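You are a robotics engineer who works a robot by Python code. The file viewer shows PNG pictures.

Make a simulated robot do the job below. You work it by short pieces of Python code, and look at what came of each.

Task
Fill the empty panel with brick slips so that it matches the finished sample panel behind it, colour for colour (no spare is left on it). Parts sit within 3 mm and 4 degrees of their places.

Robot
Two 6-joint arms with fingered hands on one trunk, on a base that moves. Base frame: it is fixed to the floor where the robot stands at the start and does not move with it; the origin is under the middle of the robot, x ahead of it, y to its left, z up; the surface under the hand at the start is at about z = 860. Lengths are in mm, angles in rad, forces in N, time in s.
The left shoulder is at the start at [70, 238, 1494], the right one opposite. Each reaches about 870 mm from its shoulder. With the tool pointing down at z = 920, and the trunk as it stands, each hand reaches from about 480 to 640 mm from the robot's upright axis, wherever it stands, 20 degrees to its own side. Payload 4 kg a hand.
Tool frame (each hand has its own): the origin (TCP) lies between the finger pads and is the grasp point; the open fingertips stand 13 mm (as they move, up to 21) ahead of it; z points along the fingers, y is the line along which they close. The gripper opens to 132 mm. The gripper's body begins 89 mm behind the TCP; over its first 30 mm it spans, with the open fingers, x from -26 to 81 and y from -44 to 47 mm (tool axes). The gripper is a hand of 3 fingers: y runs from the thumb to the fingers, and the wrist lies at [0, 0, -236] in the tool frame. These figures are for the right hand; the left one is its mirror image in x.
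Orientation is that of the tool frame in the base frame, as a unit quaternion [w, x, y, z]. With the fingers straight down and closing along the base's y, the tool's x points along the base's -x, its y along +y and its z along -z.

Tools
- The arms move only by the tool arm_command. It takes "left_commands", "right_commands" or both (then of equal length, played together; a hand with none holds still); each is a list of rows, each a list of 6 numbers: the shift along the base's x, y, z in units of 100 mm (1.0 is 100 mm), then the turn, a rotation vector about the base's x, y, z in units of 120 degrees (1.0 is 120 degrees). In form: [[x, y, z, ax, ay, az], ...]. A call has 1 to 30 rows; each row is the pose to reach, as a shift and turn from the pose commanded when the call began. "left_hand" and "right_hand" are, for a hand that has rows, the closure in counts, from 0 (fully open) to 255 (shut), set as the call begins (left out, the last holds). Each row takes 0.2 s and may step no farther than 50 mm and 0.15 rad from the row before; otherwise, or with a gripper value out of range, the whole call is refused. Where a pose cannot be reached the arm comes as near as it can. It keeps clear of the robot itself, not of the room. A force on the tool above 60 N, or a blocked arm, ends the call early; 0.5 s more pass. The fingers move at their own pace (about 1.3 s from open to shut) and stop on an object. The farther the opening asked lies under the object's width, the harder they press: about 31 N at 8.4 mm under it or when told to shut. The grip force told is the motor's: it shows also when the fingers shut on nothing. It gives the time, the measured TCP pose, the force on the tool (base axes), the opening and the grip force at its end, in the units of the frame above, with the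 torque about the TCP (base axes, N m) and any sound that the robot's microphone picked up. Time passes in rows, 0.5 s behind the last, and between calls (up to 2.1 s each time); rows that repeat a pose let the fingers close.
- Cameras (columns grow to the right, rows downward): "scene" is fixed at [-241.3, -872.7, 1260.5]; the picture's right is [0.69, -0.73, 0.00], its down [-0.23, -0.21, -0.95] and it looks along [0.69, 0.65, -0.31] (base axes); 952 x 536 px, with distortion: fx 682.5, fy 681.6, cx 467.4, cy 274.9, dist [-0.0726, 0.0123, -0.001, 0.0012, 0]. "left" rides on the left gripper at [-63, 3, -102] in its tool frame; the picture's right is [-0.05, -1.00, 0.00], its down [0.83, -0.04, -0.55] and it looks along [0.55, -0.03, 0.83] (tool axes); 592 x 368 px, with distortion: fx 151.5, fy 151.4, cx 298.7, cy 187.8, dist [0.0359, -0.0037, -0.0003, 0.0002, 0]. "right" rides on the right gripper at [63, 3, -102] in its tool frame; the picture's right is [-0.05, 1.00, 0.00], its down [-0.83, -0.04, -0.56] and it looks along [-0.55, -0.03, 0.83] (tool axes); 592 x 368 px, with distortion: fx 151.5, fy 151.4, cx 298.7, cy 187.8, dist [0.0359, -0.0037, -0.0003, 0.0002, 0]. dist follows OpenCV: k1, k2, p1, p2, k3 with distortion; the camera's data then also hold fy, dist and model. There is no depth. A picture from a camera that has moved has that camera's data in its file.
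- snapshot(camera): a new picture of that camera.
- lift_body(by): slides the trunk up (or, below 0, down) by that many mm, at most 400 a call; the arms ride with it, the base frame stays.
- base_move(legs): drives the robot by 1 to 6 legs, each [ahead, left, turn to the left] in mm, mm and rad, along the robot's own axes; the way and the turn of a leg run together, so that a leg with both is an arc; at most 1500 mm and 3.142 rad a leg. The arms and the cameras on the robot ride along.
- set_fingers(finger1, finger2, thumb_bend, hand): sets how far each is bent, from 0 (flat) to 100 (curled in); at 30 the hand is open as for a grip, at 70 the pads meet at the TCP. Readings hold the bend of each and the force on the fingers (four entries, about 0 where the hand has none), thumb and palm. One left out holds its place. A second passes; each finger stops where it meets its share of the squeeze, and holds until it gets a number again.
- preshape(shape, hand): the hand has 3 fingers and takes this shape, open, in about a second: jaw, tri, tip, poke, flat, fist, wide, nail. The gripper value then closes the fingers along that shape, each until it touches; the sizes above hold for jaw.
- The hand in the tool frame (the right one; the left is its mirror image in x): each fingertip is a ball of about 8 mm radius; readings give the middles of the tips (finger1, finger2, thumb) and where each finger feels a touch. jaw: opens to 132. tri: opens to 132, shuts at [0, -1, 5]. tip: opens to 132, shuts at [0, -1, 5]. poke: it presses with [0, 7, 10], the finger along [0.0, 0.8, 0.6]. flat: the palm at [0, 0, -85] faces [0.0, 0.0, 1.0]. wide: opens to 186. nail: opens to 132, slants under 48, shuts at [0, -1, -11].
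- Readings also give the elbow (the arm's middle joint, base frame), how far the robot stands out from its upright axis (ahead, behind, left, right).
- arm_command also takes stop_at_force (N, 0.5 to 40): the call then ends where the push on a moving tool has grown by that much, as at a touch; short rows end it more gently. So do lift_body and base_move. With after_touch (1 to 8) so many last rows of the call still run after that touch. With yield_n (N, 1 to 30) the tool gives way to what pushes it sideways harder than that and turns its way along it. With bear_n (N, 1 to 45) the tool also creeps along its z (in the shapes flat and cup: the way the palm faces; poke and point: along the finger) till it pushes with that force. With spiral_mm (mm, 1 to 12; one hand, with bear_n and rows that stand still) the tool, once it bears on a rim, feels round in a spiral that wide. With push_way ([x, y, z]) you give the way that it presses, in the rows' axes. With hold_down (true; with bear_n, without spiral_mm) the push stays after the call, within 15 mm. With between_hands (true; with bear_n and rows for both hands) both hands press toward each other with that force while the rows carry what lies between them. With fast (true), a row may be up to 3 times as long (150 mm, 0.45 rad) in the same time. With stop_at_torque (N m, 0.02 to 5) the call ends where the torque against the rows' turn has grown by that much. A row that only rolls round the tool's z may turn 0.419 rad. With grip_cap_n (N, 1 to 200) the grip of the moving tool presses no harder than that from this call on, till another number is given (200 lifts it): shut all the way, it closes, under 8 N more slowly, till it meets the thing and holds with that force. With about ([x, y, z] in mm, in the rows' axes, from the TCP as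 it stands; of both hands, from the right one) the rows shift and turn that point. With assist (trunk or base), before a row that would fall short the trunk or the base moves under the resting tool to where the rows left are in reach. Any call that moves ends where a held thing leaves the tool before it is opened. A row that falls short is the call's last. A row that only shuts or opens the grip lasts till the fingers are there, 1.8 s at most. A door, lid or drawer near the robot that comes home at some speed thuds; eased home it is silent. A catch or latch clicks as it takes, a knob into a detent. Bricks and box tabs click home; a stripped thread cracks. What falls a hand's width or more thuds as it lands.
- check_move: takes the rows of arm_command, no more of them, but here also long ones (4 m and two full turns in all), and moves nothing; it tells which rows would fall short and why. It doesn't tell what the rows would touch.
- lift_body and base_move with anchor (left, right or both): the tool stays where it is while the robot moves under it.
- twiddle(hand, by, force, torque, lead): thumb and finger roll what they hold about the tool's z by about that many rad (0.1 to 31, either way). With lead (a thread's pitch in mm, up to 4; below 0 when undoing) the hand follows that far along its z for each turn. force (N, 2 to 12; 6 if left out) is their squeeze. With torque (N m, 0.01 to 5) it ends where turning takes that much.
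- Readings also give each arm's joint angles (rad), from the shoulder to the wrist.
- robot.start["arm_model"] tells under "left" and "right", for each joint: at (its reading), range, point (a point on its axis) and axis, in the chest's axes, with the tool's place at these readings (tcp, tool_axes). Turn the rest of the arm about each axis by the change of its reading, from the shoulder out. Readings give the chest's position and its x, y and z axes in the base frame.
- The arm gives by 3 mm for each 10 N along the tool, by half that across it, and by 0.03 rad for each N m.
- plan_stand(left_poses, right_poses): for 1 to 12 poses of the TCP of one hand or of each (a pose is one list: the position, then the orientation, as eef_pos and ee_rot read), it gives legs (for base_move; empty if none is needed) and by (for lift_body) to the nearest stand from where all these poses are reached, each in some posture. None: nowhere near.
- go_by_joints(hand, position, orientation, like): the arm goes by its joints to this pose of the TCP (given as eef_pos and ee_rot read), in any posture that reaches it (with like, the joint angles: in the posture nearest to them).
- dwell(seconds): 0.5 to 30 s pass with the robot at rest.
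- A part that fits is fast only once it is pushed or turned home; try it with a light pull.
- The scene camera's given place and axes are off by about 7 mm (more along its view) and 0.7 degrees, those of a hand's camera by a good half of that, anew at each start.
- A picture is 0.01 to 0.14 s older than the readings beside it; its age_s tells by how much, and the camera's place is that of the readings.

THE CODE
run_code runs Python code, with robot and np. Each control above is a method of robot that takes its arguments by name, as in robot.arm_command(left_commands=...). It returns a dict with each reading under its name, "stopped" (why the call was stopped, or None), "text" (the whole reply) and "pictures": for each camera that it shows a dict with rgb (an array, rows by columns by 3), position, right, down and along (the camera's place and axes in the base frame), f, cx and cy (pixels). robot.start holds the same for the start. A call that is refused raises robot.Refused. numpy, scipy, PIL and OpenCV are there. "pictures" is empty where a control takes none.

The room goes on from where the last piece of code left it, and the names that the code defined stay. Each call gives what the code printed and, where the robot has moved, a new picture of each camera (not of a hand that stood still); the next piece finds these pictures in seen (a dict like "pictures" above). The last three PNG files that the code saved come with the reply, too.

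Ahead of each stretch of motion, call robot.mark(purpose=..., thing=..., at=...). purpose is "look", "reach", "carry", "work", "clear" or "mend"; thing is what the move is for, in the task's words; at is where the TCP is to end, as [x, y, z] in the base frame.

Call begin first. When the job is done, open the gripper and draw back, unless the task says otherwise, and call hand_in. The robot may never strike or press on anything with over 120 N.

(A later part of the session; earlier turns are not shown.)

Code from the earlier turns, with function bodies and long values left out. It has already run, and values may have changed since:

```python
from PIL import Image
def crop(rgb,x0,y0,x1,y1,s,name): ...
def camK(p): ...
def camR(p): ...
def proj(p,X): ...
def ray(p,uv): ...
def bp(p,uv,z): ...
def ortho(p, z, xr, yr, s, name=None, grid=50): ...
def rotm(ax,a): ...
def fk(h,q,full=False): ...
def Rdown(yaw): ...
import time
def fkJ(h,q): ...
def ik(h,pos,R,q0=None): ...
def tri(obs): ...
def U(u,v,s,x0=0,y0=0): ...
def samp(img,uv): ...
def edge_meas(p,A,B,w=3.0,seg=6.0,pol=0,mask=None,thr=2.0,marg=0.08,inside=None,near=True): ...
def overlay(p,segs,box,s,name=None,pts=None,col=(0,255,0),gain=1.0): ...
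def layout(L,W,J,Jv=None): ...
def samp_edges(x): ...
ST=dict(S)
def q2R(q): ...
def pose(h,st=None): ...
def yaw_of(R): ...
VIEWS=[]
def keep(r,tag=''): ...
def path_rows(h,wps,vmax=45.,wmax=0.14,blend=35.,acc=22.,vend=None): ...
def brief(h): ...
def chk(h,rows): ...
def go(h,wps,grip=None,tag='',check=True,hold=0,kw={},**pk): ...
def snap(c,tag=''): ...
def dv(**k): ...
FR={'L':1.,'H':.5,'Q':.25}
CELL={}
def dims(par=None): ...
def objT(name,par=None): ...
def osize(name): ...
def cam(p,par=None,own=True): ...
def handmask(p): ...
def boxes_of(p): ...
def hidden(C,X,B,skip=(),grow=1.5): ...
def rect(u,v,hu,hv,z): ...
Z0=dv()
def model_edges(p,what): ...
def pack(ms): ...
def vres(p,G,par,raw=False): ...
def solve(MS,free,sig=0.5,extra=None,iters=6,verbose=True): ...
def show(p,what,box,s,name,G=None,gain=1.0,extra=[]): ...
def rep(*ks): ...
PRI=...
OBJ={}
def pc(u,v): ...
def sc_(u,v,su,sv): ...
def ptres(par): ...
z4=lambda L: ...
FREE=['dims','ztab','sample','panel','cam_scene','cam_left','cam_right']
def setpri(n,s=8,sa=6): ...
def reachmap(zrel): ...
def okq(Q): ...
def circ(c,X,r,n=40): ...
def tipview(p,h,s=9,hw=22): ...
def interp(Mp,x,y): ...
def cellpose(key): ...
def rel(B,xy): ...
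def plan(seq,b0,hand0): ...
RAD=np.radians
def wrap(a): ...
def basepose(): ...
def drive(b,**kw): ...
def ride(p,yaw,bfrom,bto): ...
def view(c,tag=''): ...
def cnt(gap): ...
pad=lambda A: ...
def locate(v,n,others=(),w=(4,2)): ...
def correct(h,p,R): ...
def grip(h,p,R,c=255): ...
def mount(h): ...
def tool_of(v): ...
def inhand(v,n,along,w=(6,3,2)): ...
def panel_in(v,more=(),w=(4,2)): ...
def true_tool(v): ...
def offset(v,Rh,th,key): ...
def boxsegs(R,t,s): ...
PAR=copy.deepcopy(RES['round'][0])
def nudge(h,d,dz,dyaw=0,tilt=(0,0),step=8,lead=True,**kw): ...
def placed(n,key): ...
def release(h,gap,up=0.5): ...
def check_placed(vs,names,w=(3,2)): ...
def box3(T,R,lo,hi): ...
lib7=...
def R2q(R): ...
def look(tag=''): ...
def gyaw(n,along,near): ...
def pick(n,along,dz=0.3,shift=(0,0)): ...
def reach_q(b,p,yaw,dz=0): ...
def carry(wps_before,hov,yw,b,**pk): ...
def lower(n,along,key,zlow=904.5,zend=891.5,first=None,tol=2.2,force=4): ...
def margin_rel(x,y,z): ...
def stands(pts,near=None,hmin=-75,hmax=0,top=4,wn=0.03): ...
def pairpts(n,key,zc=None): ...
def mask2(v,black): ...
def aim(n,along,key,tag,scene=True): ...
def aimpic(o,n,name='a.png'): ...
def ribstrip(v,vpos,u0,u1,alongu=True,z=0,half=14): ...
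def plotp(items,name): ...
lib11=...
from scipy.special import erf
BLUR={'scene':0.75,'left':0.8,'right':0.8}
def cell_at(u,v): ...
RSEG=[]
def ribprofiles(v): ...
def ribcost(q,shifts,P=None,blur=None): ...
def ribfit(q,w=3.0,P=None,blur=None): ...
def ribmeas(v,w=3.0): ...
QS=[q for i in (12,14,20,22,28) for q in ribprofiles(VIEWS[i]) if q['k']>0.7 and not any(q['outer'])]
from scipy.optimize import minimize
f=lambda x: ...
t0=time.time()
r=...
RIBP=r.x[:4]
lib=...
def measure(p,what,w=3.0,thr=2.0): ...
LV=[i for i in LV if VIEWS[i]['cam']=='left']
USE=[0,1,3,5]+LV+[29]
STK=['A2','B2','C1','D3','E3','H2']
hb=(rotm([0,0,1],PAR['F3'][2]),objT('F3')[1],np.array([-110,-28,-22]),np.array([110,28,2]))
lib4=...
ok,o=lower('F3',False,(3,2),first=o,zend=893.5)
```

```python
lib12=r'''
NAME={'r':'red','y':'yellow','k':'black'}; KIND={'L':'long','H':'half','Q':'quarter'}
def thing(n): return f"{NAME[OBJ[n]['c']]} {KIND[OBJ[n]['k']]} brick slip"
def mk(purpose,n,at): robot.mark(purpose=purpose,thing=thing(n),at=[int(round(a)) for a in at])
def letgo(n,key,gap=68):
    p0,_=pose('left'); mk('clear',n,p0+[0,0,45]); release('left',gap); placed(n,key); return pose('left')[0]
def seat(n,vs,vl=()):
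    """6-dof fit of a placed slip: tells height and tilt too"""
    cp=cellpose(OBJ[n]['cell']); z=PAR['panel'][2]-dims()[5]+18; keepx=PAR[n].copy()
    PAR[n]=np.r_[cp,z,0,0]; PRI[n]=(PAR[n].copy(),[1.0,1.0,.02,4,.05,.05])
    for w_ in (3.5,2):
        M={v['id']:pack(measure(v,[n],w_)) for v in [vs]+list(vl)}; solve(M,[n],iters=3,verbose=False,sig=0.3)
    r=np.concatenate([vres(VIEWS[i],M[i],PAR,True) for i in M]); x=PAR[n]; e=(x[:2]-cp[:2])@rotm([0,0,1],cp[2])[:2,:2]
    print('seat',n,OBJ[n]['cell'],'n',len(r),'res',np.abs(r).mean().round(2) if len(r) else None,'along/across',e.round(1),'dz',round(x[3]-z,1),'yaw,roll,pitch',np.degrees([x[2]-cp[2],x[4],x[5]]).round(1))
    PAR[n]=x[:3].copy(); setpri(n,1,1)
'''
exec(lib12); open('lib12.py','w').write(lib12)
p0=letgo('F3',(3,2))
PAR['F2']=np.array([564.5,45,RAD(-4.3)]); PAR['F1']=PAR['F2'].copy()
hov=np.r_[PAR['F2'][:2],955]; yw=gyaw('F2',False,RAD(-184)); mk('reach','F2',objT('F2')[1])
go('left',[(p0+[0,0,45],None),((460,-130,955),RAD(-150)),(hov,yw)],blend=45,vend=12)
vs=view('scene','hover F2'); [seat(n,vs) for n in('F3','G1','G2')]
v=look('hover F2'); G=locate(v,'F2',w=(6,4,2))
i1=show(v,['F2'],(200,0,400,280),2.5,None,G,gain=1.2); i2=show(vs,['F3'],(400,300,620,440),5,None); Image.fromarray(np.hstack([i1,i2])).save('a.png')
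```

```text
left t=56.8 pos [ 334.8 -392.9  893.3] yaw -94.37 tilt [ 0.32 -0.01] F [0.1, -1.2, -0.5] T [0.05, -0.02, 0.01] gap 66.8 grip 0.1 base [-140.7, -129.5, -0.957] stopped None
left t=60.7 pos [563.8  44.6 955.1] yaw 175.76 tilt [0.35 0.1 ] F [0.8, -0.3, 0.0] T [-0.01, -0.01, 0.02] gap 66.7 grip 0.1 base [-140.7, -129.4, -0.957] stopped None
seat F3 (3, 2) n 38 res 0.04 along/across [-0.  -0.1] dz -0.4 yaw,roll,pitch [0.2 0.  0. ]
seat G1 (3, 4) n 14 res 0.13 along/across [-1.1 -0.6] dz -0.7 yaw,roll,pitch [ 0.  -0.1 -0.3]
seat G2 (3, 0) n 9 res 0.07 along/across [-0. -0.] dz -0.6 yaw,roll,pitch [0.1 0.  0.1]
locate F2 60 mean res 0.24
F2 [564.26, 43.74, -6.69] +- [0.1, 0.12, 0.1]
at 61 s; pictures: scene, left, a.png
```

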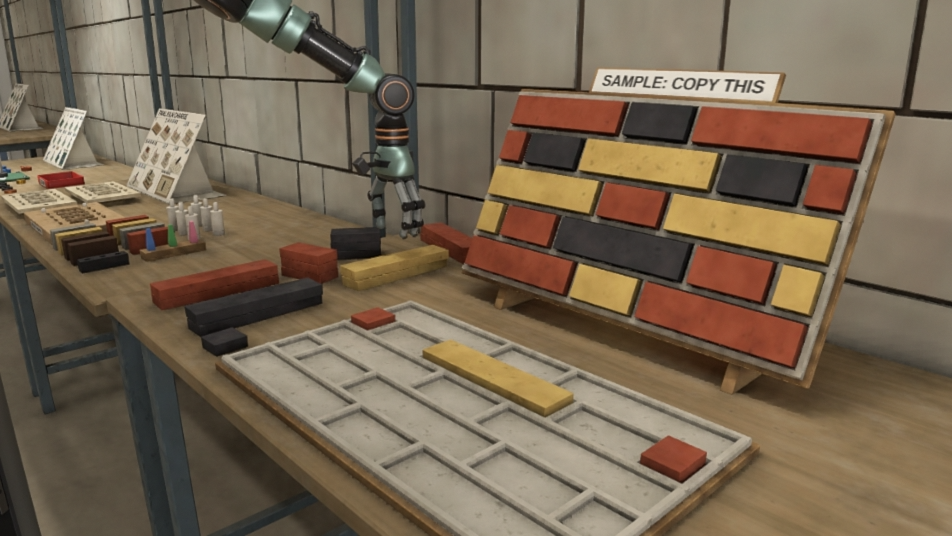

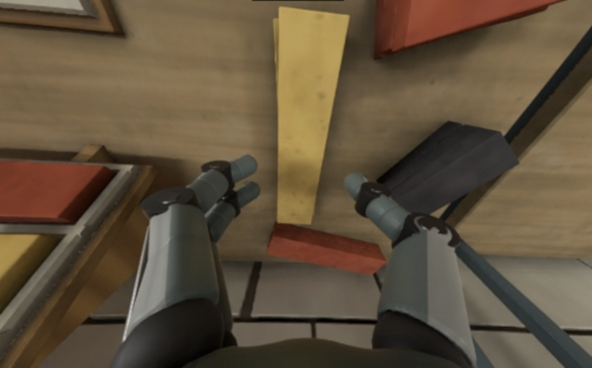

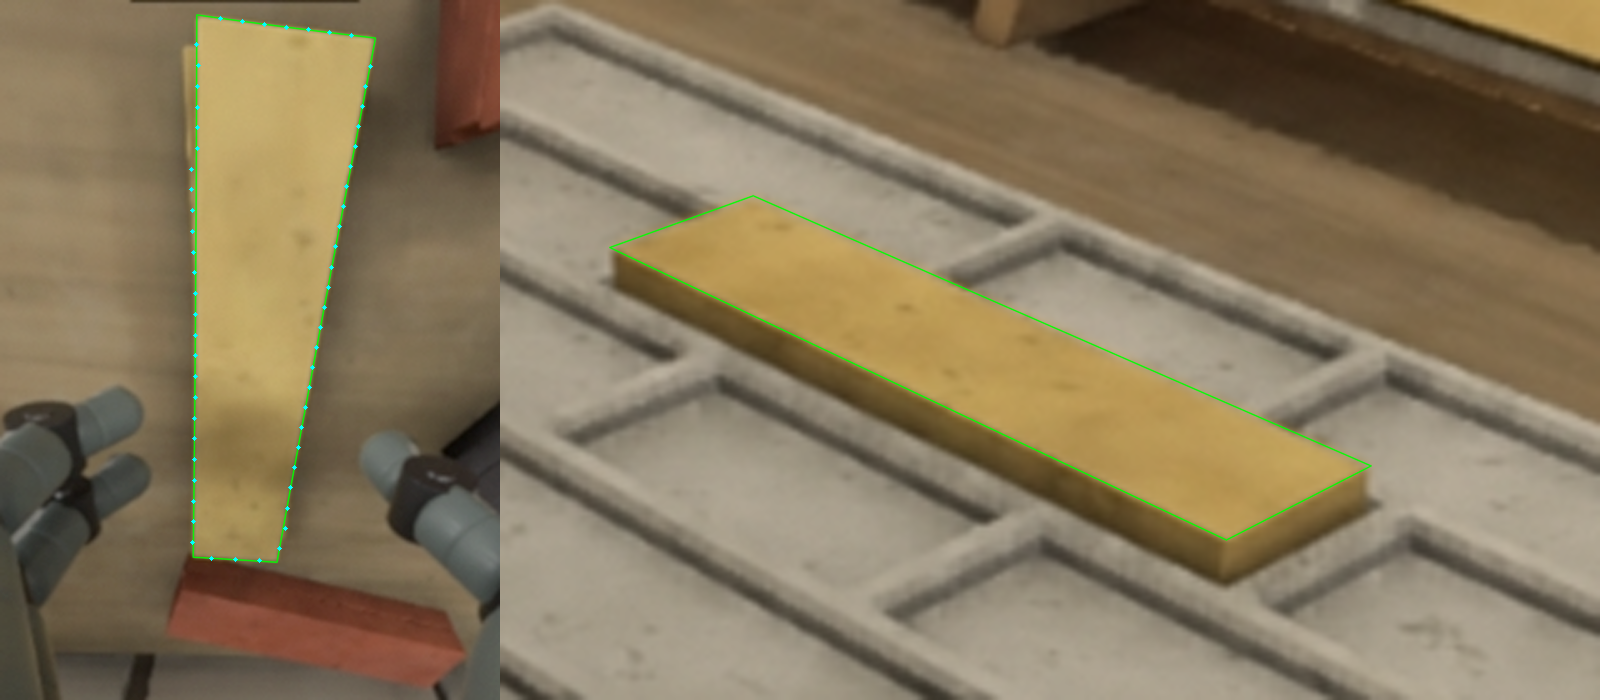

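```python
lib7=lib7.replace("else: rows=[[0]*6]","else: rows=[[e[0]*0.3/100,e[1]*0.3/100,-0.003,0,0,ey*0.5/RAD(120)]]*4"); exec(lib7[:lib7.index('def aim')]); open('lib7.py','w').write(lib7)
n,key='F2',(2,0)
pick(n,False,dz=-0.3)
cp=cellpose(key); yw=cp[2]; hov=np.r_[cp[:2],922]; p0,R0=pose('left'); mk('carry',n,np.r_[cp[:2],895])
carry([(p0+[0,0,45],None),((430,-95,945),RAD(-145)),(hov+[20,15,18],yw)],hov,yw,None,blend=40)
o=aim(n,False,key,'over %s'%(key,))
if np.hypot(*o[3])<6:
    ok,o=lower(n,False,key,first=o,zend=893.5)
aimpic(o,n)
```

```text
locate F2 60 mean res 0.23
F2 [564.26, 43.72, -6.7] +- [0.1, 0.12, 0.1]
left t=61.9 pos [564.7  42.9 897. ] yaw 173.23 tilt [0.02 0.34] F [0.0, 0.9, 0.3] T [-0.02, -0.02, 0.03] gap 66.7 grip 0.0 base [-140.7, -129.5, -0.957] stopped None
locate F2 67 mean res 0.41
F2 [567.0, 43.92, -6.65] +- [0.62, 0.13, 0.09]
left to go [ 2.6  0.8 -2.3] -0.1
left t=63.2 pos [567.2  45.6 894.4] yaw 173.23 tilt [0.01 0.23] F [0.7, -1.0, -0.2] T [-0.04, -0.01, 0.01] gap 46.4 grip 31.6 base [-140.7, -129.5, -0.957] stopped None
left t=67.3 pos [ 286.8 -220.4  922.4] yaw -94.62 tilt [0.33 0.15] F [-0.3, -0.1, -3.8] T [-0.01, 0.01, -0.01] gap 44.9 grip 31.4 base [-140.7, -129.5, -0.957] stopped None
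panel 26 med 0.12 v40 [0.03, -0.05, 0.04, -0.17, 0.57, 0.8] +- [0.06, 0.05, 0.07, 0.31, 0.31, 0.18]
held F2 [(63, 0.09), (28, 0.67)] in tool [ 0.44 -0.04 -0.54] yaw -0.05 sd [0.12 0.71 0.21] [0.07 0.62 0.15]
to go: xy [-0.15  0.94] yaw 0.26 tilt [-0.71  0.06] slip top z 923.1
left t=68.5 pos [ 285.8 -219.3  903.4] yaw -94.13 tilt [-0.65 -0.14] F [0.5, -0.4, -3.4] T [0.01, -0.01, -0.02] gap 44.9 grip 31.0 base [-140.7, -129.5, -0.957] stopped None
panel 16 med 0.07 v42 [0.01, 0.0, 0.0, -0.38, 0.16, 0.07] +- [0.07, 0.06, 0.08, 0.3, 0.31, 0.17]
held F2 [(63, 0.07), (29, 0.56)] in tool [-0.26  0.   -0.66] yaw -0.08 sd [0.11 0.7  0.21] [0.07 0.62 0.15]
to go: xy [0.65 0.15] yaw -0.31 tilt [0.21 0.07] slip top z 904.0
left t=70.1 pos [ 286.5 -218.4  895.7] yaw -94.78 tilt [-0.49 -0.14] F [0.3, 0.8, -3.0] T [-0.03, -0.01, -0.02] gap 44.9 grip 30.9 base [-140.7, -129.5, -0.957] stopped stopped in row 4 (left hand): the force on the tool changed by as much as was asked; the commanded pose now lies on the row's line, as far along as the tool got
panel 15 med 0.08 v44 [-0.01, -0.02, 0.0, 0.55, -0.72, 0.19] +- [0.06, 0.06, 0.08, 0.3, 0.32, 0.17]
held F2 [(63, 0.08), (27, 0.85)] in tool [-0.46 -0.05 -0.73] yaw -0.07 sd [0.12 0.83 0.21] [0.07 0.62 0.17]
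to go: xy [ 0.45 -0.41] yaw 0.13 tilt [0.14 0.12] slip top z 895.0
at 70 s; pictures: scene, left, a.png
```

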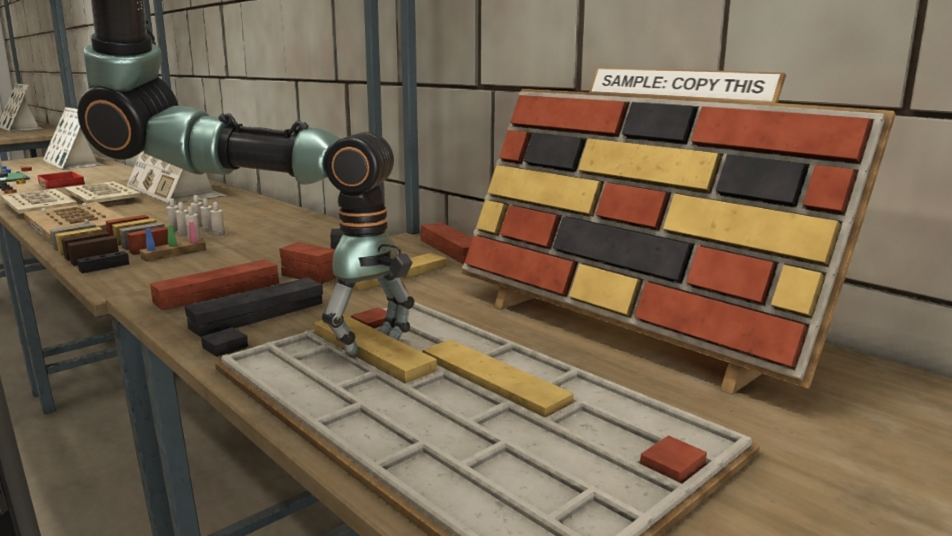

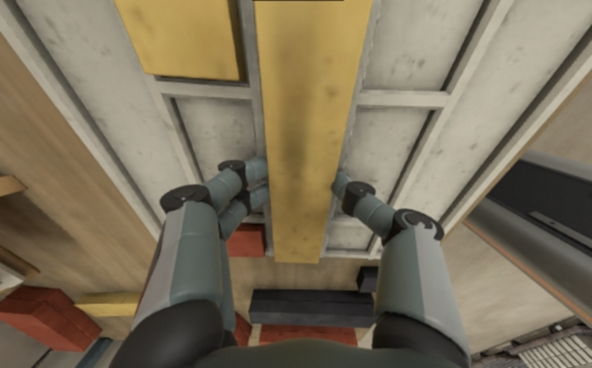

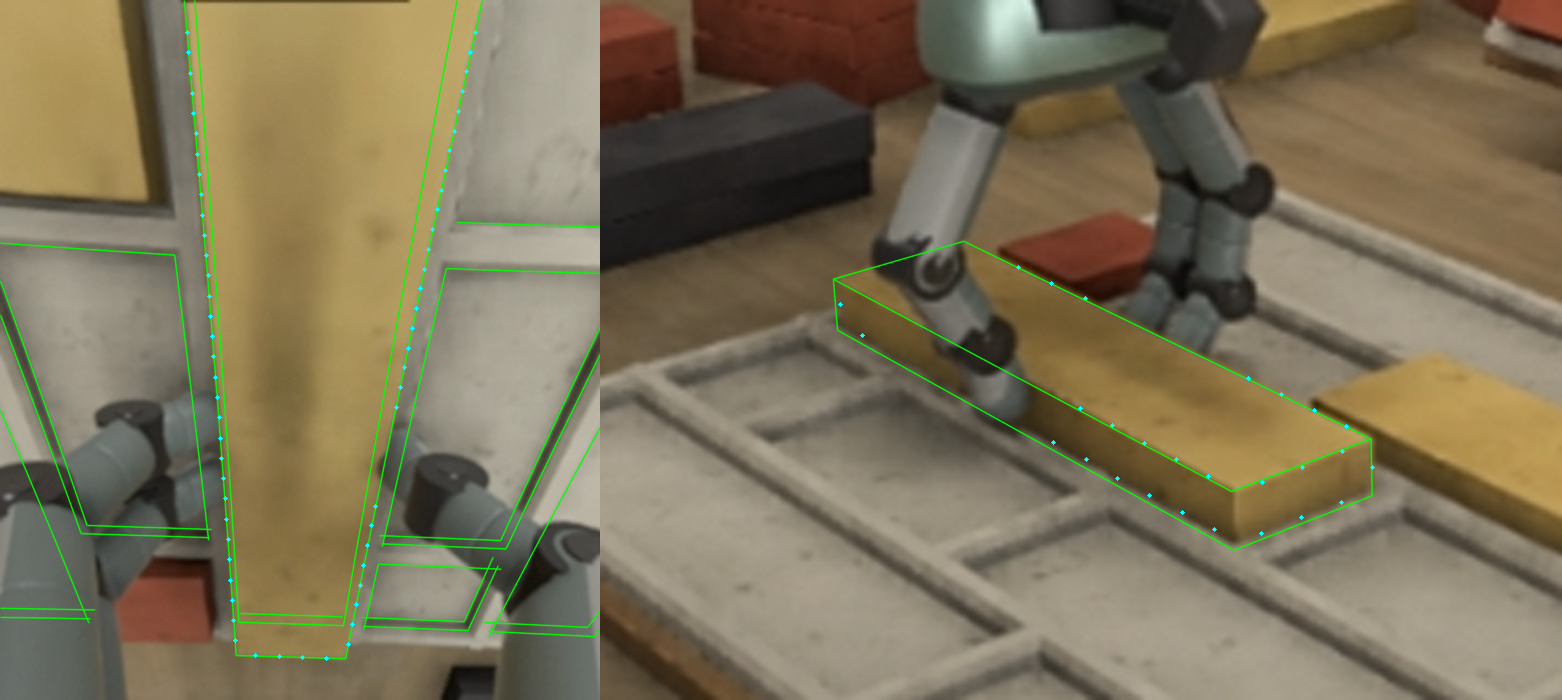

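```python
p0=letgo('F2',(2,0))
n='F1'; PAR[n]=np.array([563,42,RAD(-3.)]); hov=np.r_[PAR[n][:2],940]; yw=gyaw(n,False,RAD(-184)); mk('reach',n,objT(n)[1])
go('left',[(p0+[0,0,45],None),(hov,yw)],blend=35,vend=12)
vs=view('scene','hover F1'); seat('F2',vs)
v=look('hover F1'); G=locate(v,n,w=(7,4,2))
cp=cellpose((2,2)); b=stands([np.r_[cp[:2],893],np.r_[cp[:2],935]],top=3)
i1=show(v,[n],(200,0,400,280),2,None,G,gain=1.2); i2=show(vs,['F2'],(290,290,510,430),4,None); Image.fromarray(np.hstack([i1,i2])).save('a.png')
```

```text
left t=71.5 pos [ 284.6 -219.7  894.3] yaw -94.78 tilt [-0.65 -0.13] F [0.1, 0.6, 0.5] T [0.0, -0.01, -0.01] gap 68.1 grip 0.1 base [-140.7, -129.5, -0.957] stopped None
left t=75.2 pos [564.7  44.7 939.2] yaw 177.25 tilt [ 0.23 -0.01] F [-0.1, 0.0, -1.2] T [-0.02, 0.02, 0.0] gap 67.8 grip 0.0 base [-140.7, -129.5, -0.957] stopped None
seat F2 (2, 0) n 30 res 0.07 along/across [-0.2 -0.4] dz -0.8 yaw,roll,pitch [0.3 0.2 0.1]
locate F1 60 mean res 0.11
F1 [565.15, 44.06, -3.16] +- [0.1, 0.11, 0.1]
[-190. -180.] -65.0 margin 47.0 [[529.0, 249.0], [529.0, 249.0]]
[-200. -170.] -65.0 margin 47.0 [[542.0, 254.0], [542.0, 254.0]]
[-200. -180.] -65.0 margin 53.0 [[533.0, 258.0], [533.0, 258.0]]
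at 75 s; pictures: scene, left, a.png
```

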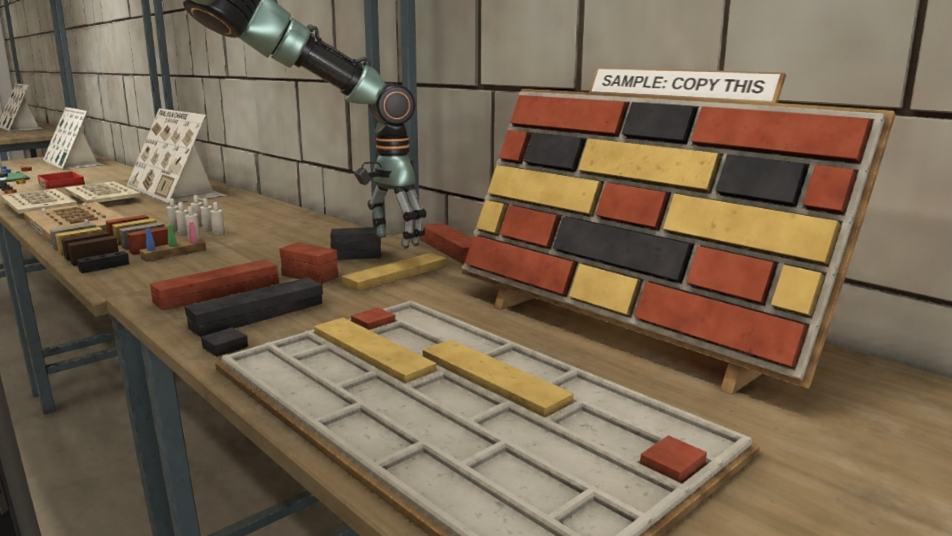

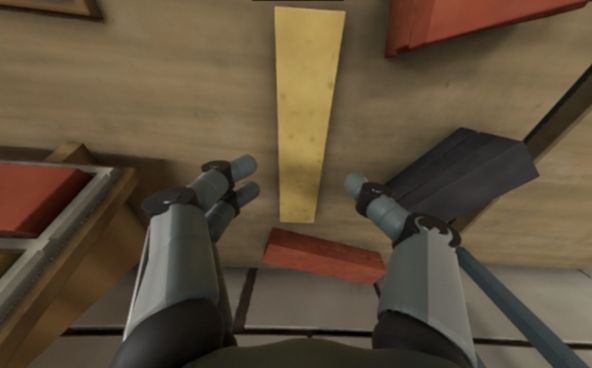

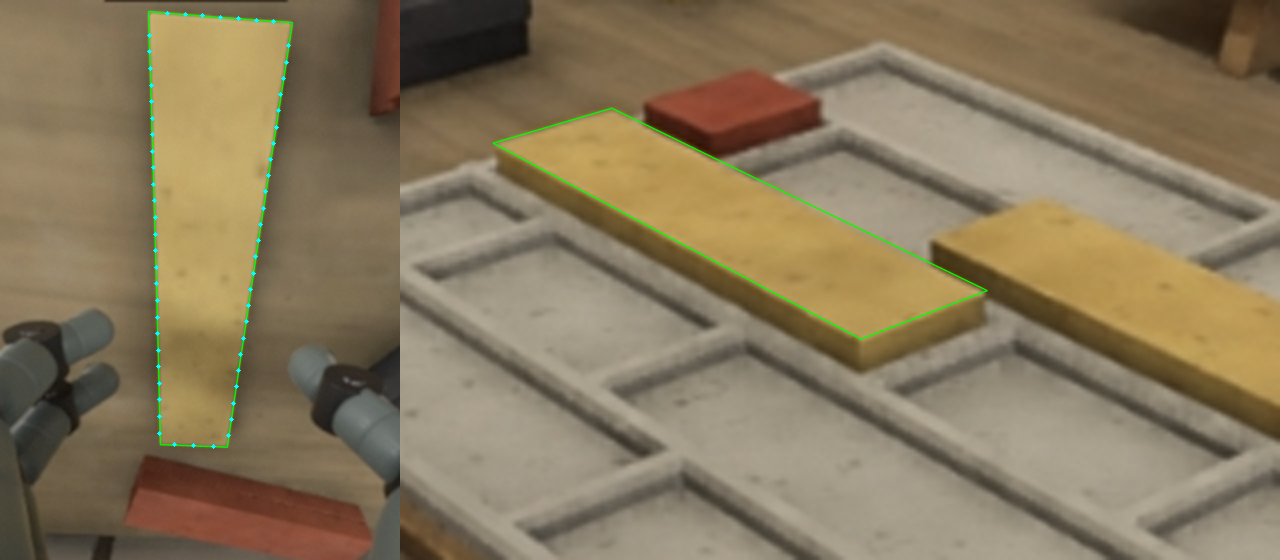

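```python
lib7=lib7.replace("v=look('at '+n); G=locate(v,n,w=(3,2)); t=objT","h0=PAR[n].copy(); v=look('at '+n); G=locate(v,n,w=(3,2))\n    if OBJ[n]['k']=='L': a_=np.array([np.cos(h0[2]),np.sin(h0[2])]); PAR[n][:2]-=0.7*a_*((PAR[n][:2]-h0[:2])@a_)\n    t=objT"); exec(lib7[:lib7.index('def aim')]); open('lib7.py','w').write(lib7)
n,key='F1',(2,2)
pick(n,False,dz=-0.3)
cp=cellpose(key); yw=cp[2]; hov=np.r_[cp[:2],926]; p0,R0=pose('left'); mk('carry',n,np.r_[cp[:2],895])
carry([(p0+[0,0,58],None),((450,-110,942),RAD(-145))],hov,yw,np.array([-200,-190,RAD(-65)]),blend=40)
o=aim(n,False,key,'over %s'%(key,))
if np.hypot(*o[3])<12:
    ok,o=lower(n,False,key,first=o,zend=893.5)
aimpic(o,n)
```

```text
locate F1 60 mean res 0.11
F1 [565.15, 44.1, -3.14] +- [0.1, 0.12, 0.1]
left t=76.3 pos [564.6  43.5 879.5] yaw 176.68 tilt [0.12 0.11] F [-0.7, 0.1, 0.3] T [0.04, -0.02, 0.0] gap 67.8 grip 0.1 base [-140.7, -129.5, -0.957] stopped None
locate F1 67 mean res 0.11
F1 [566.5, 45.32, -3.14] +- [0.6, 0.08, 0.07]
left to go [ 0.5  1.  -2.5] 0.1
left t=77.7 pos [566.3  44.5 878.3] yaw 176.68 tilt [0.23 0.11] F [1.4, 0.3, -0.3] T [-0.02, 0.0, -0.01] gap 44.4 grip 31.0 base [-140.7, -129.5, -0.957] stopped None
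arm first to [ 376. -407.  926.] -84.0
left t=82.0 pos [ 376.1 -406.9  927.6] yaw -84.25 tilt [-0.06 -0.41] F [-0.2, 0.5, -4.1] T [-0.01, -0.01, 0.01] gap 44.2 grip 31.3 base [-140.7, -129.5, -0.957] stopped None
base [-202.4, -190.7, -1.14] wanted [-200.    -190.      -1.134] t 83.7 None
left t=83.7 pos [ 255.5 -558.4  927. ] yaw -94.46 tilt [-0.02 -0.49] F [-0.1, 0.1, -3.1] T [0.03, 0.03, 0.01] gap 44.2 grip 31.1 base [-202.4, -190.7, -1.14] stopped None
panel 43 med 0.1 v50 [0.02, -0.06, -0.03, 0.65, -0.71, 0.17] +- [0.06, 0.05, 0.05, 0.32, 0.4, 0.19]
held F1 [(63, 0.21), (53, 0.66)] in tool [ 0.46 -0.25  0.43] yaw 0.01 sd [0.11 0.32 0.18] [0.08 0.46 0.12]
to go: xy [4.73 3.69] yaw -0.06 tilt [-0.26  0.47] slip top z 926.1
left t=85.0 pos [ 262.9 -552.9  905.5] yaw -94.46 tilt [-0.17 -0.32] F [-0.3, -0.8, -3.0] T [-0.01, 0.03, -0.03] gap 44.2 grip 30.8 base [-202.0, -190.4, -1.138] stopped None
panel 24 med 0.06 v52 [0.0, -0.0, 0.04, -0.03, -0.15, 0.12] +- [0.06, 0.05, 0.06, 0.28, 0.28, 0.17]
held F1 [(64, 0.25), (54, 0.73)] in tool [ 0.62 -0.19  0.31] yaw 0.03 sd [0.11 0.34 0.18] [0.09 0.48 0.12]
to go: xy [-1.8  -2.51] yaw -0.12 tilt [-0.02  0.29] slip top z 904.9
left t=86.8 pos [ 260.8 -553.   893.8] yaw -94.46 tilt [-0.17 -0.32] F [0.0, 0.3, -4.2] T [0.0, 0.01, -0.03] gap 44.5 grip 31.2 base [-202.0, -190.3, -1.138] stopped stopped in row 5 (left hand): the force on the tool changed by as much as was asked; the commanded pose now lies on the row's line, as far along as the tool got
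panel 20 med 0.07 v54 [-0.01, -0.0, 0.01, 0.13, 0.1, 0.1] +- [0.06, 0.05, 0.07, 0.28, 0.28, 0.16]
held F1 [(64, 0.17), (46, 0.82)] in tool [ 0.67 -0.32  0.44] yaw -0.01 sd [0.11 0.53 0.19] [0.07 0.51 0.14]
to go: xy [-0.64 -0.52] yaw -0.15 tilt [0.07 0.45] slip top z 893.7
at 87 s; pictures: scene, right, left, a.png
```

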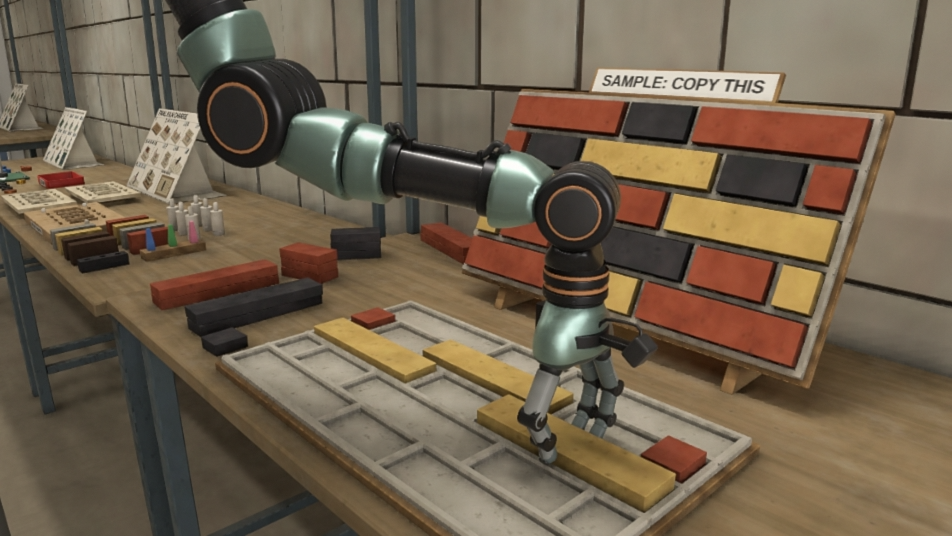

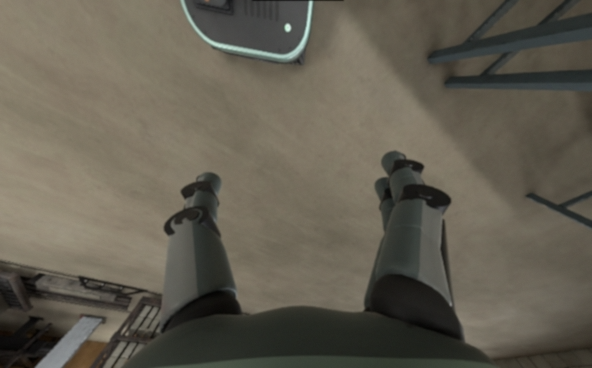

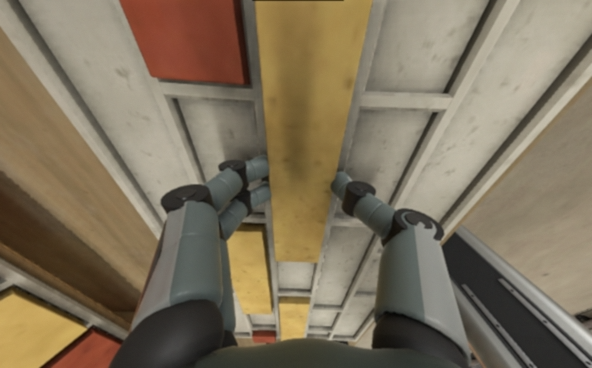

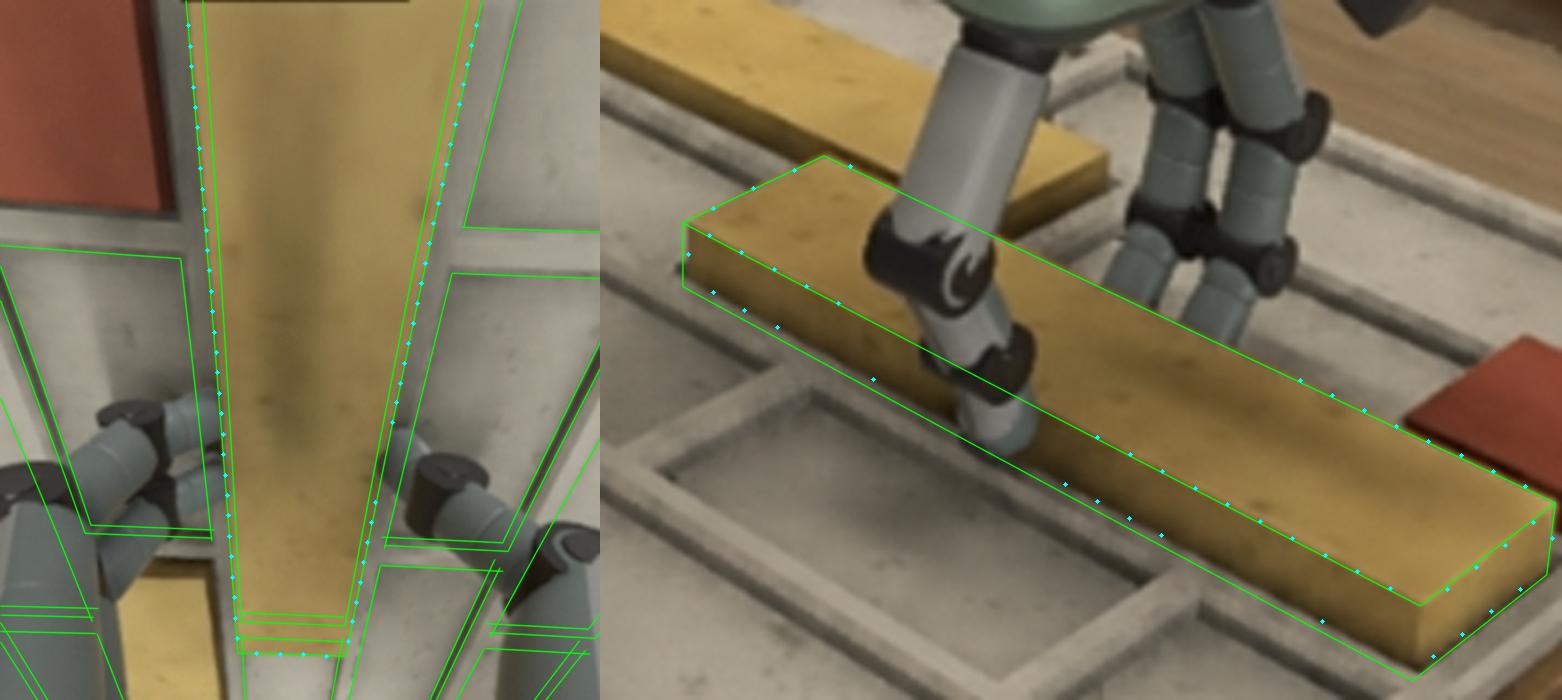

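```python
lib13=r'''
def goto_pick(n,along,near_yaw,b,zh,p0,via=(),zc=945,armfirst=True):
    hov=np.r_[PAR[n][:2],zh]; yw=gyaw(n,along,near_yaw); mk('reach',n,objT(n)[1]); up=[(np.r_[p0[:2],zc],None)]
    if b is None: go('left',up+list(via)+[(hov,yw)],blend=35,vend=12)
    else:
        p_,y_=ride(hov,yw,np.array(b),basepose()); print('arm first to',p_.round(),np.degrees(y_).round())
        assert p_[0]<455 or p_[1]>-20,'near the sample'
        go('left',up+list(via)+[(p_,y_)],blend=35); assert ST['stopped'] is None
        drive(b); brief('left')
    assert ST['stopped'] is None
def survey(n,prev,w=(7,4,2)):
    vs=view('scene','hover '+n)
    for m in prev: seat(m,vs)
    v=look('hover '+n); G=locate(v,n,w=w); i1=show(v,[n],(190,0,410,280),2,None,G,gain=1.4)
    u,w_=proj(cam(vs),objT(prev[0])[1]); u=int(np.clip(u,110,840)); w_=int(np.clip(w_,70,465))
    i2=show(vs,prev[:1],(u-110,w_-70,u+110,w_+70),4,None); Image.fromarray(np.hstack([i1,i2])).save('a.png'); return v,vs
'''
exec(lib13); open('lib13.py','w').write(lib13)
b=stands(pairpts('B2',(1,2)),top=3)
hov=np.r_[PAR['B2'][:2],955]; print(ride(hov,RAD(-186),b,basepose()))
p0=letgo('F1',(2,2))
goto_pick('B2',False,RAD(-186),b,957,p0)
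v,vs=survey('B2',['F1'])
```

```text
[-330. -130.] -50.0 margin 48.0 [[249.0, 579.0], [541.0, 253.0]]
[-340. -140.] -50.0 margin 48.0 [[248.0, 593.0], [539.0, 267.0]]
[-350. -150.] -50.0 margin 46.0 [[246.0, 607.0], [538.0, 281.0]]
(array([ 427.92193757, -173.39668763,  955.        ]), np.float64(-3.5116477827122883))
left t=87.9 pos [ 260.9 -552.8  894. ] yaw -94.46 tilt [-0.17 -0.32] F [0.0, -0.5, 1.0] T [0.02, 0.03, 0.01] gap 67.9 grip 0.1 base [-202.0, -190.4, -1.138] stopped None
arm first to [ 428. -173.  957.] -202.0
left t=92.2 pos [ 427.3 -174.4  957.2] yaw 158.44 tilt [-0.2   0.16] F [-0.1, -0.3, -0.7] T [0.0, -0.01, 0.03] gap 67.8 grip 0.1 base [-202.0, -190.4, -1.138] stopped None
base [-325.9, -129.0, -0.874] wanted [-330.    -130.      -0.873] t 94.1 None
left t=94.1 pos [272.2  50.2 959. ] yaw 173.81 tilt [-0.11  0.01] F [0.1, -0.7, 0.5] T [0.01, 0.01, 0.0] gap 67.8 grip 0.1 base [-325.9, -129.0, -0.874] stopped None
seat F1 (2, 2) n 51 res 0.07 along/across [-0.1 -0.2] dz -0.8 yaw,roll,pitch [0.2 0.2 0. ]
locate B2 52 mean res 0.27
B2 [274.79, 51.37, -6.5] +- [0.11, 0.14, 0.12]
at 94 s; pictures: scene, right, left, a.png
```

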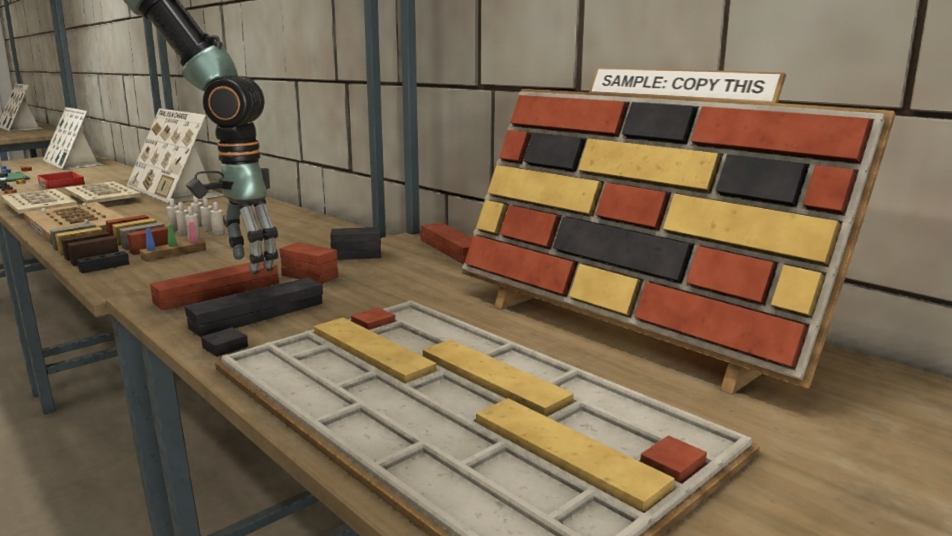

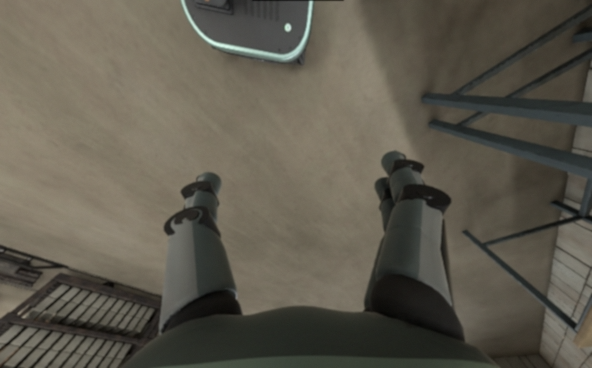

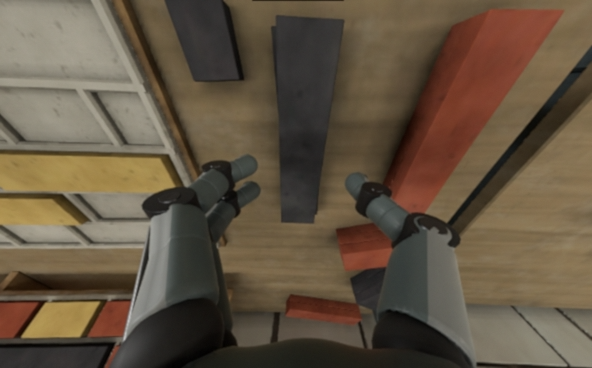

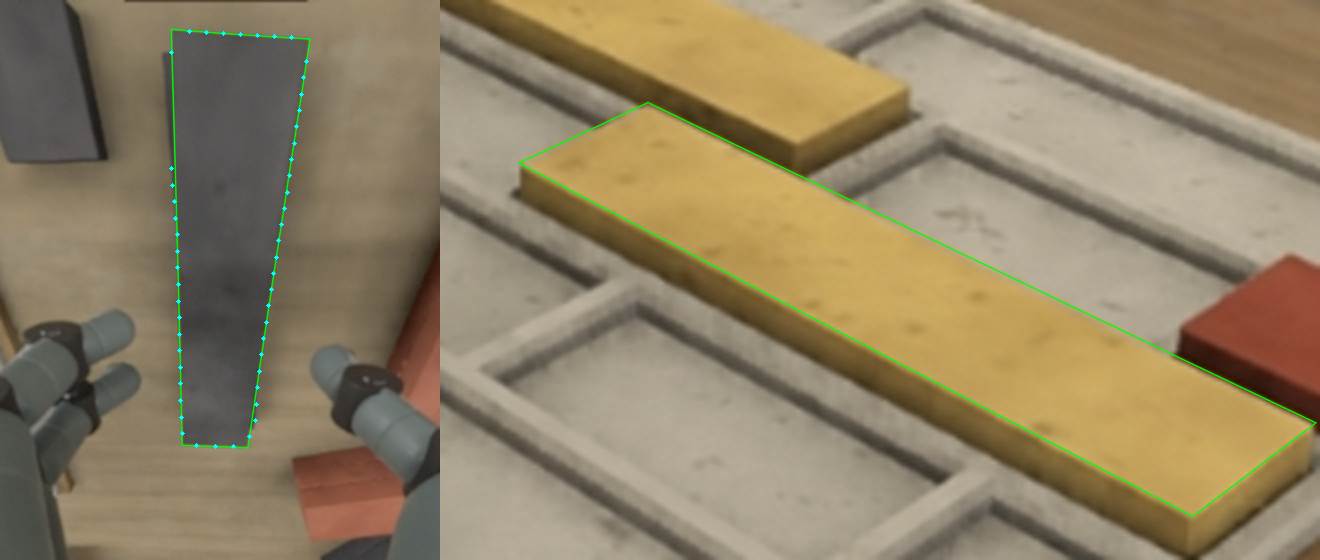

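```python
n,key='B2',(1,2)
pick(n,False,dz=-0.3)
cp=cellpose(key); yw=cp[2]; hov=np.r_[cp[:2],922]; p0,R0=pose('left'); mk('carry',n,np.r_[cp[:2],895])
carry([(p0+[0,0,42],None),(hov+[4,28,16],yw)],hov,yw,None,blend=35)
o=aim(n,False,key,'over %s'%(key,))
if np.hypot(*o[3])<12:
    ok,o=lower(n,False,key,first=o,zend=893.5)
aimpic(o,n)
```

```text
locate B2 52 mean res 0.28
B2 [274.8, 51.37, -6.51] +- [0.11, 0.14, 0.12]
left t=95.3 pos [277.6  52.4 895. ] yaw 173.69 tilt [0.01 0.11] F [0.4, 0.4, -0.2] T [-0.02, 0.03, -0.01] gap 67.8 grip 0.0 base [-325.7, -129.2, -0.874] stopped None
locate B2 63 mean res 0.2
B2 [275.18, 50.87, -6.47] +- [0.6, 0.1, 0.08]
left to go [-2.4 -0.5  0.8] -0.2
left t=96.5 pos [274.5  50.5 895.9] yaw 173.12 tilt [0.01 0.23] F [0.7, 0.5, -0.2] T [0.0, 0.01, 0.0] gap 45.9 grip 27.4 base [-325.7, -129.1, -0.874] stopped None
left t=100.1 pos [ 211.3 -382.   920.4] yaw -94.78 tilt [0. 0.] F [-0.7, -0.2, -4.0] T [-0.03, 0.0, -0.02] gap 44.6 grip 30.4 base [-325.7, -129.1, -0.874] stopped None
panel 24 med 0.13 v60 [0.01, -0.0, 0.02, -1.25, -0.75, 0.7] +- [0.06, 0.06, 0.06, 0.4, 0.27, 0.28]
held B2 [(57, 0.18), (37, 0.96)] in tool [ 0.84  0.37 -0.49] yaw 0.17 sd [0.12 0.63 0.21] [0.08 0.6  0.14]
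to go: xy [-0.02 -0.56] yaw 0.08 tilt [-0.42  0.1 ] slip top z 921.2
left t=101.6 pos [ 211.4 -382.1  904.2] yaw -94.30 tilt [ 0.08 -0.08] F [-0.1, 0.0, -4.1] T [-0.02, 0.0, 0.02] gap 44.6 grip 31.0 base [-325.7, -129.1, -0.874] stopped None
panel 12 med 0.08 v62 [0.01, -0.0, 0.01, -0.3, 0.67, 0.36] +- [0.07, 0.07, 0.06, 0.44, 0.27, 0.49]
held B2 [(57, 0.08), (25, 1.15)] in tool [ 1.67  0.3  -0.23] yaw 0.21 sd [0.13 0.71 0.23] [0.07 0.74 0.16]
to go: xy [ 0.64 -1.63] yaw -0.45 tilt [-0.48  0.21] slip top z 903.3
left t=102.7 pos [ 212.  -382.9  894.9] yaw -94.78 tilt [0.25 0.07] F [0.1, 0.3, -3.3] T [-0.04, -0.02, 0.0] gap 44.6 grip 31.2 base [-325.7, -129.1, -0.874] stopped None
panel 10 med 0.09 v64 [-0.01, -0.01, 0.01, 0.56, -0.47, -0.27] +- [0.07, 0.06, 0.07, 0.43, 0.32, 0.4]
held B2 [(57, 0.07), (35, 0.7)] in tool [ 0.93  0.31 -0.36] yaw 0.2 sd [0.11 0.44 0.19] [0.07 0.61 0.12]
to go: xy [-1.08  0.84] yaw 0.05 tilt [0.55 0.03] slip top z 895.7
at 103 s; pictures: scene, left, a.png
```

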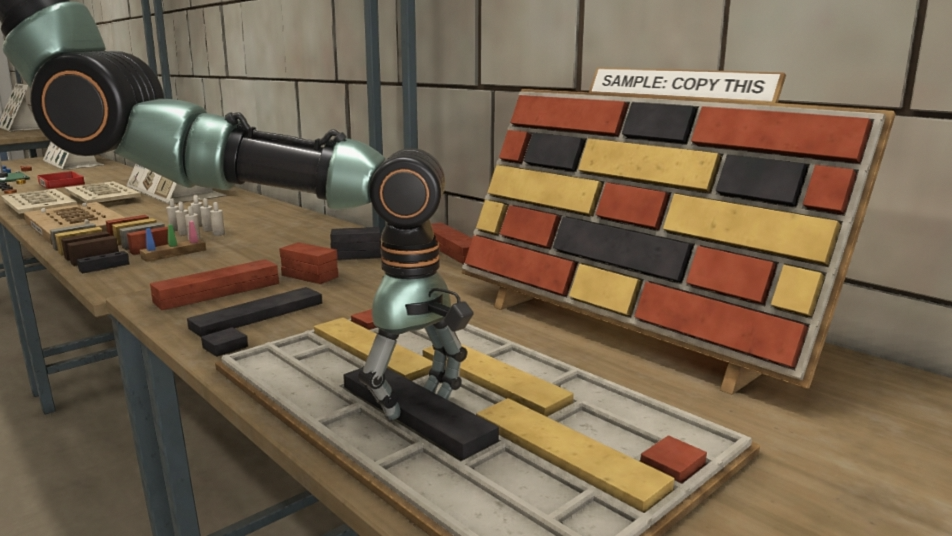

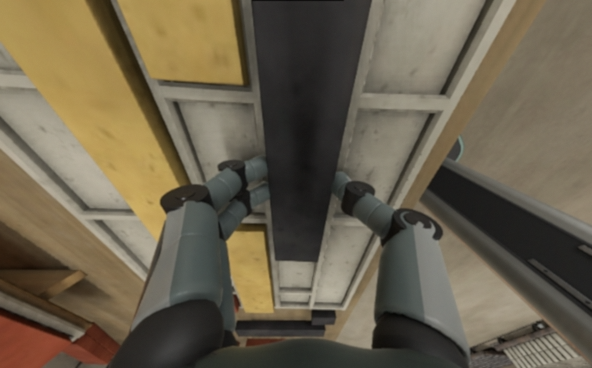

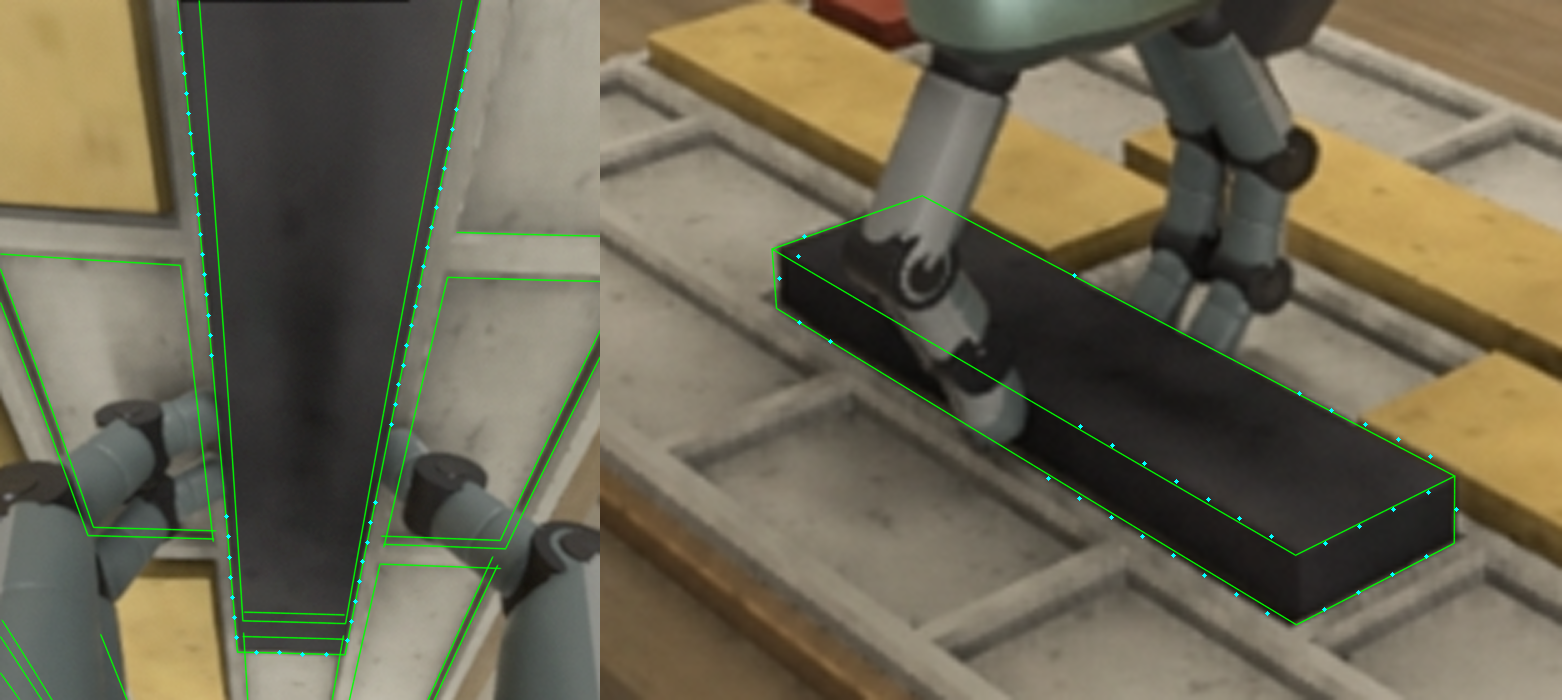

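```python
b=stands(pairpts('A2',(0,0)),top=3)
p0=letgo('B2',(1,2))
goto_pick('A2',False,RAD(-186),b,957,p0)
v,vs=survey('A2',['B2'])
```

```text
[-360.  -90.] -45.0 margin 48.0 [[248.0, 661.0], [454.0, 285.0]]
[-370. -100.] -45.0 margin 48.0 [[248.0, 675.0], [454.0, 299.0]]
[-350.  -80.] -45.0 margin 48.0 [[248.0, 647.0], [454.0, 271.0]]
left t=103.9 pos [ 211.  -382.6  894.7] yaw -94.78 tilt [0.25 0.07] F [0.1, -0.3, -0.2] T [0.0, 0.0, -0.03] gap 66.8 grip 0.2 base [-325.7, -129.1, -0.874] stopped None
arm first to [341. 105. 957.] -191.0
left t=108.0 pos [340.8 106.  956. ] yaw 169.44 tilt [0.24 0.09] F [0.4, -0.6, 0.9] T [-0.01, 0.0, 0.02] gap 67.2 grip 0.0 base [-325.7, -129.1, -0.874] stopped None
base [-364.6, -87.6, -0.781] wanted [-360.     -90.      -0.785] t 109.5 None
left t=109.5 pos [281.6 206.3 956.4] yaw 174.38 tilt [-0.12 -0.11] F [-1.0, -0.2, 0.1] T [-0.01, -0.04, 0.02] gap 67.2 grip 0.1 base [-364.6, -87.6, -0.781] stopped None
seat B2 (1, 2) n 33 res 0.06 along/across [0.  0.1] dz -0.2 yaw,roll,pitch [ 0.1 -0.4 -0.1]
locate A2 60 mean res 0.09
A2 [283.18, 201.22, -5.54] +- [0.11, 0.11, 0.1]
at 110 s; pictures: scene, right, left, a.png
```

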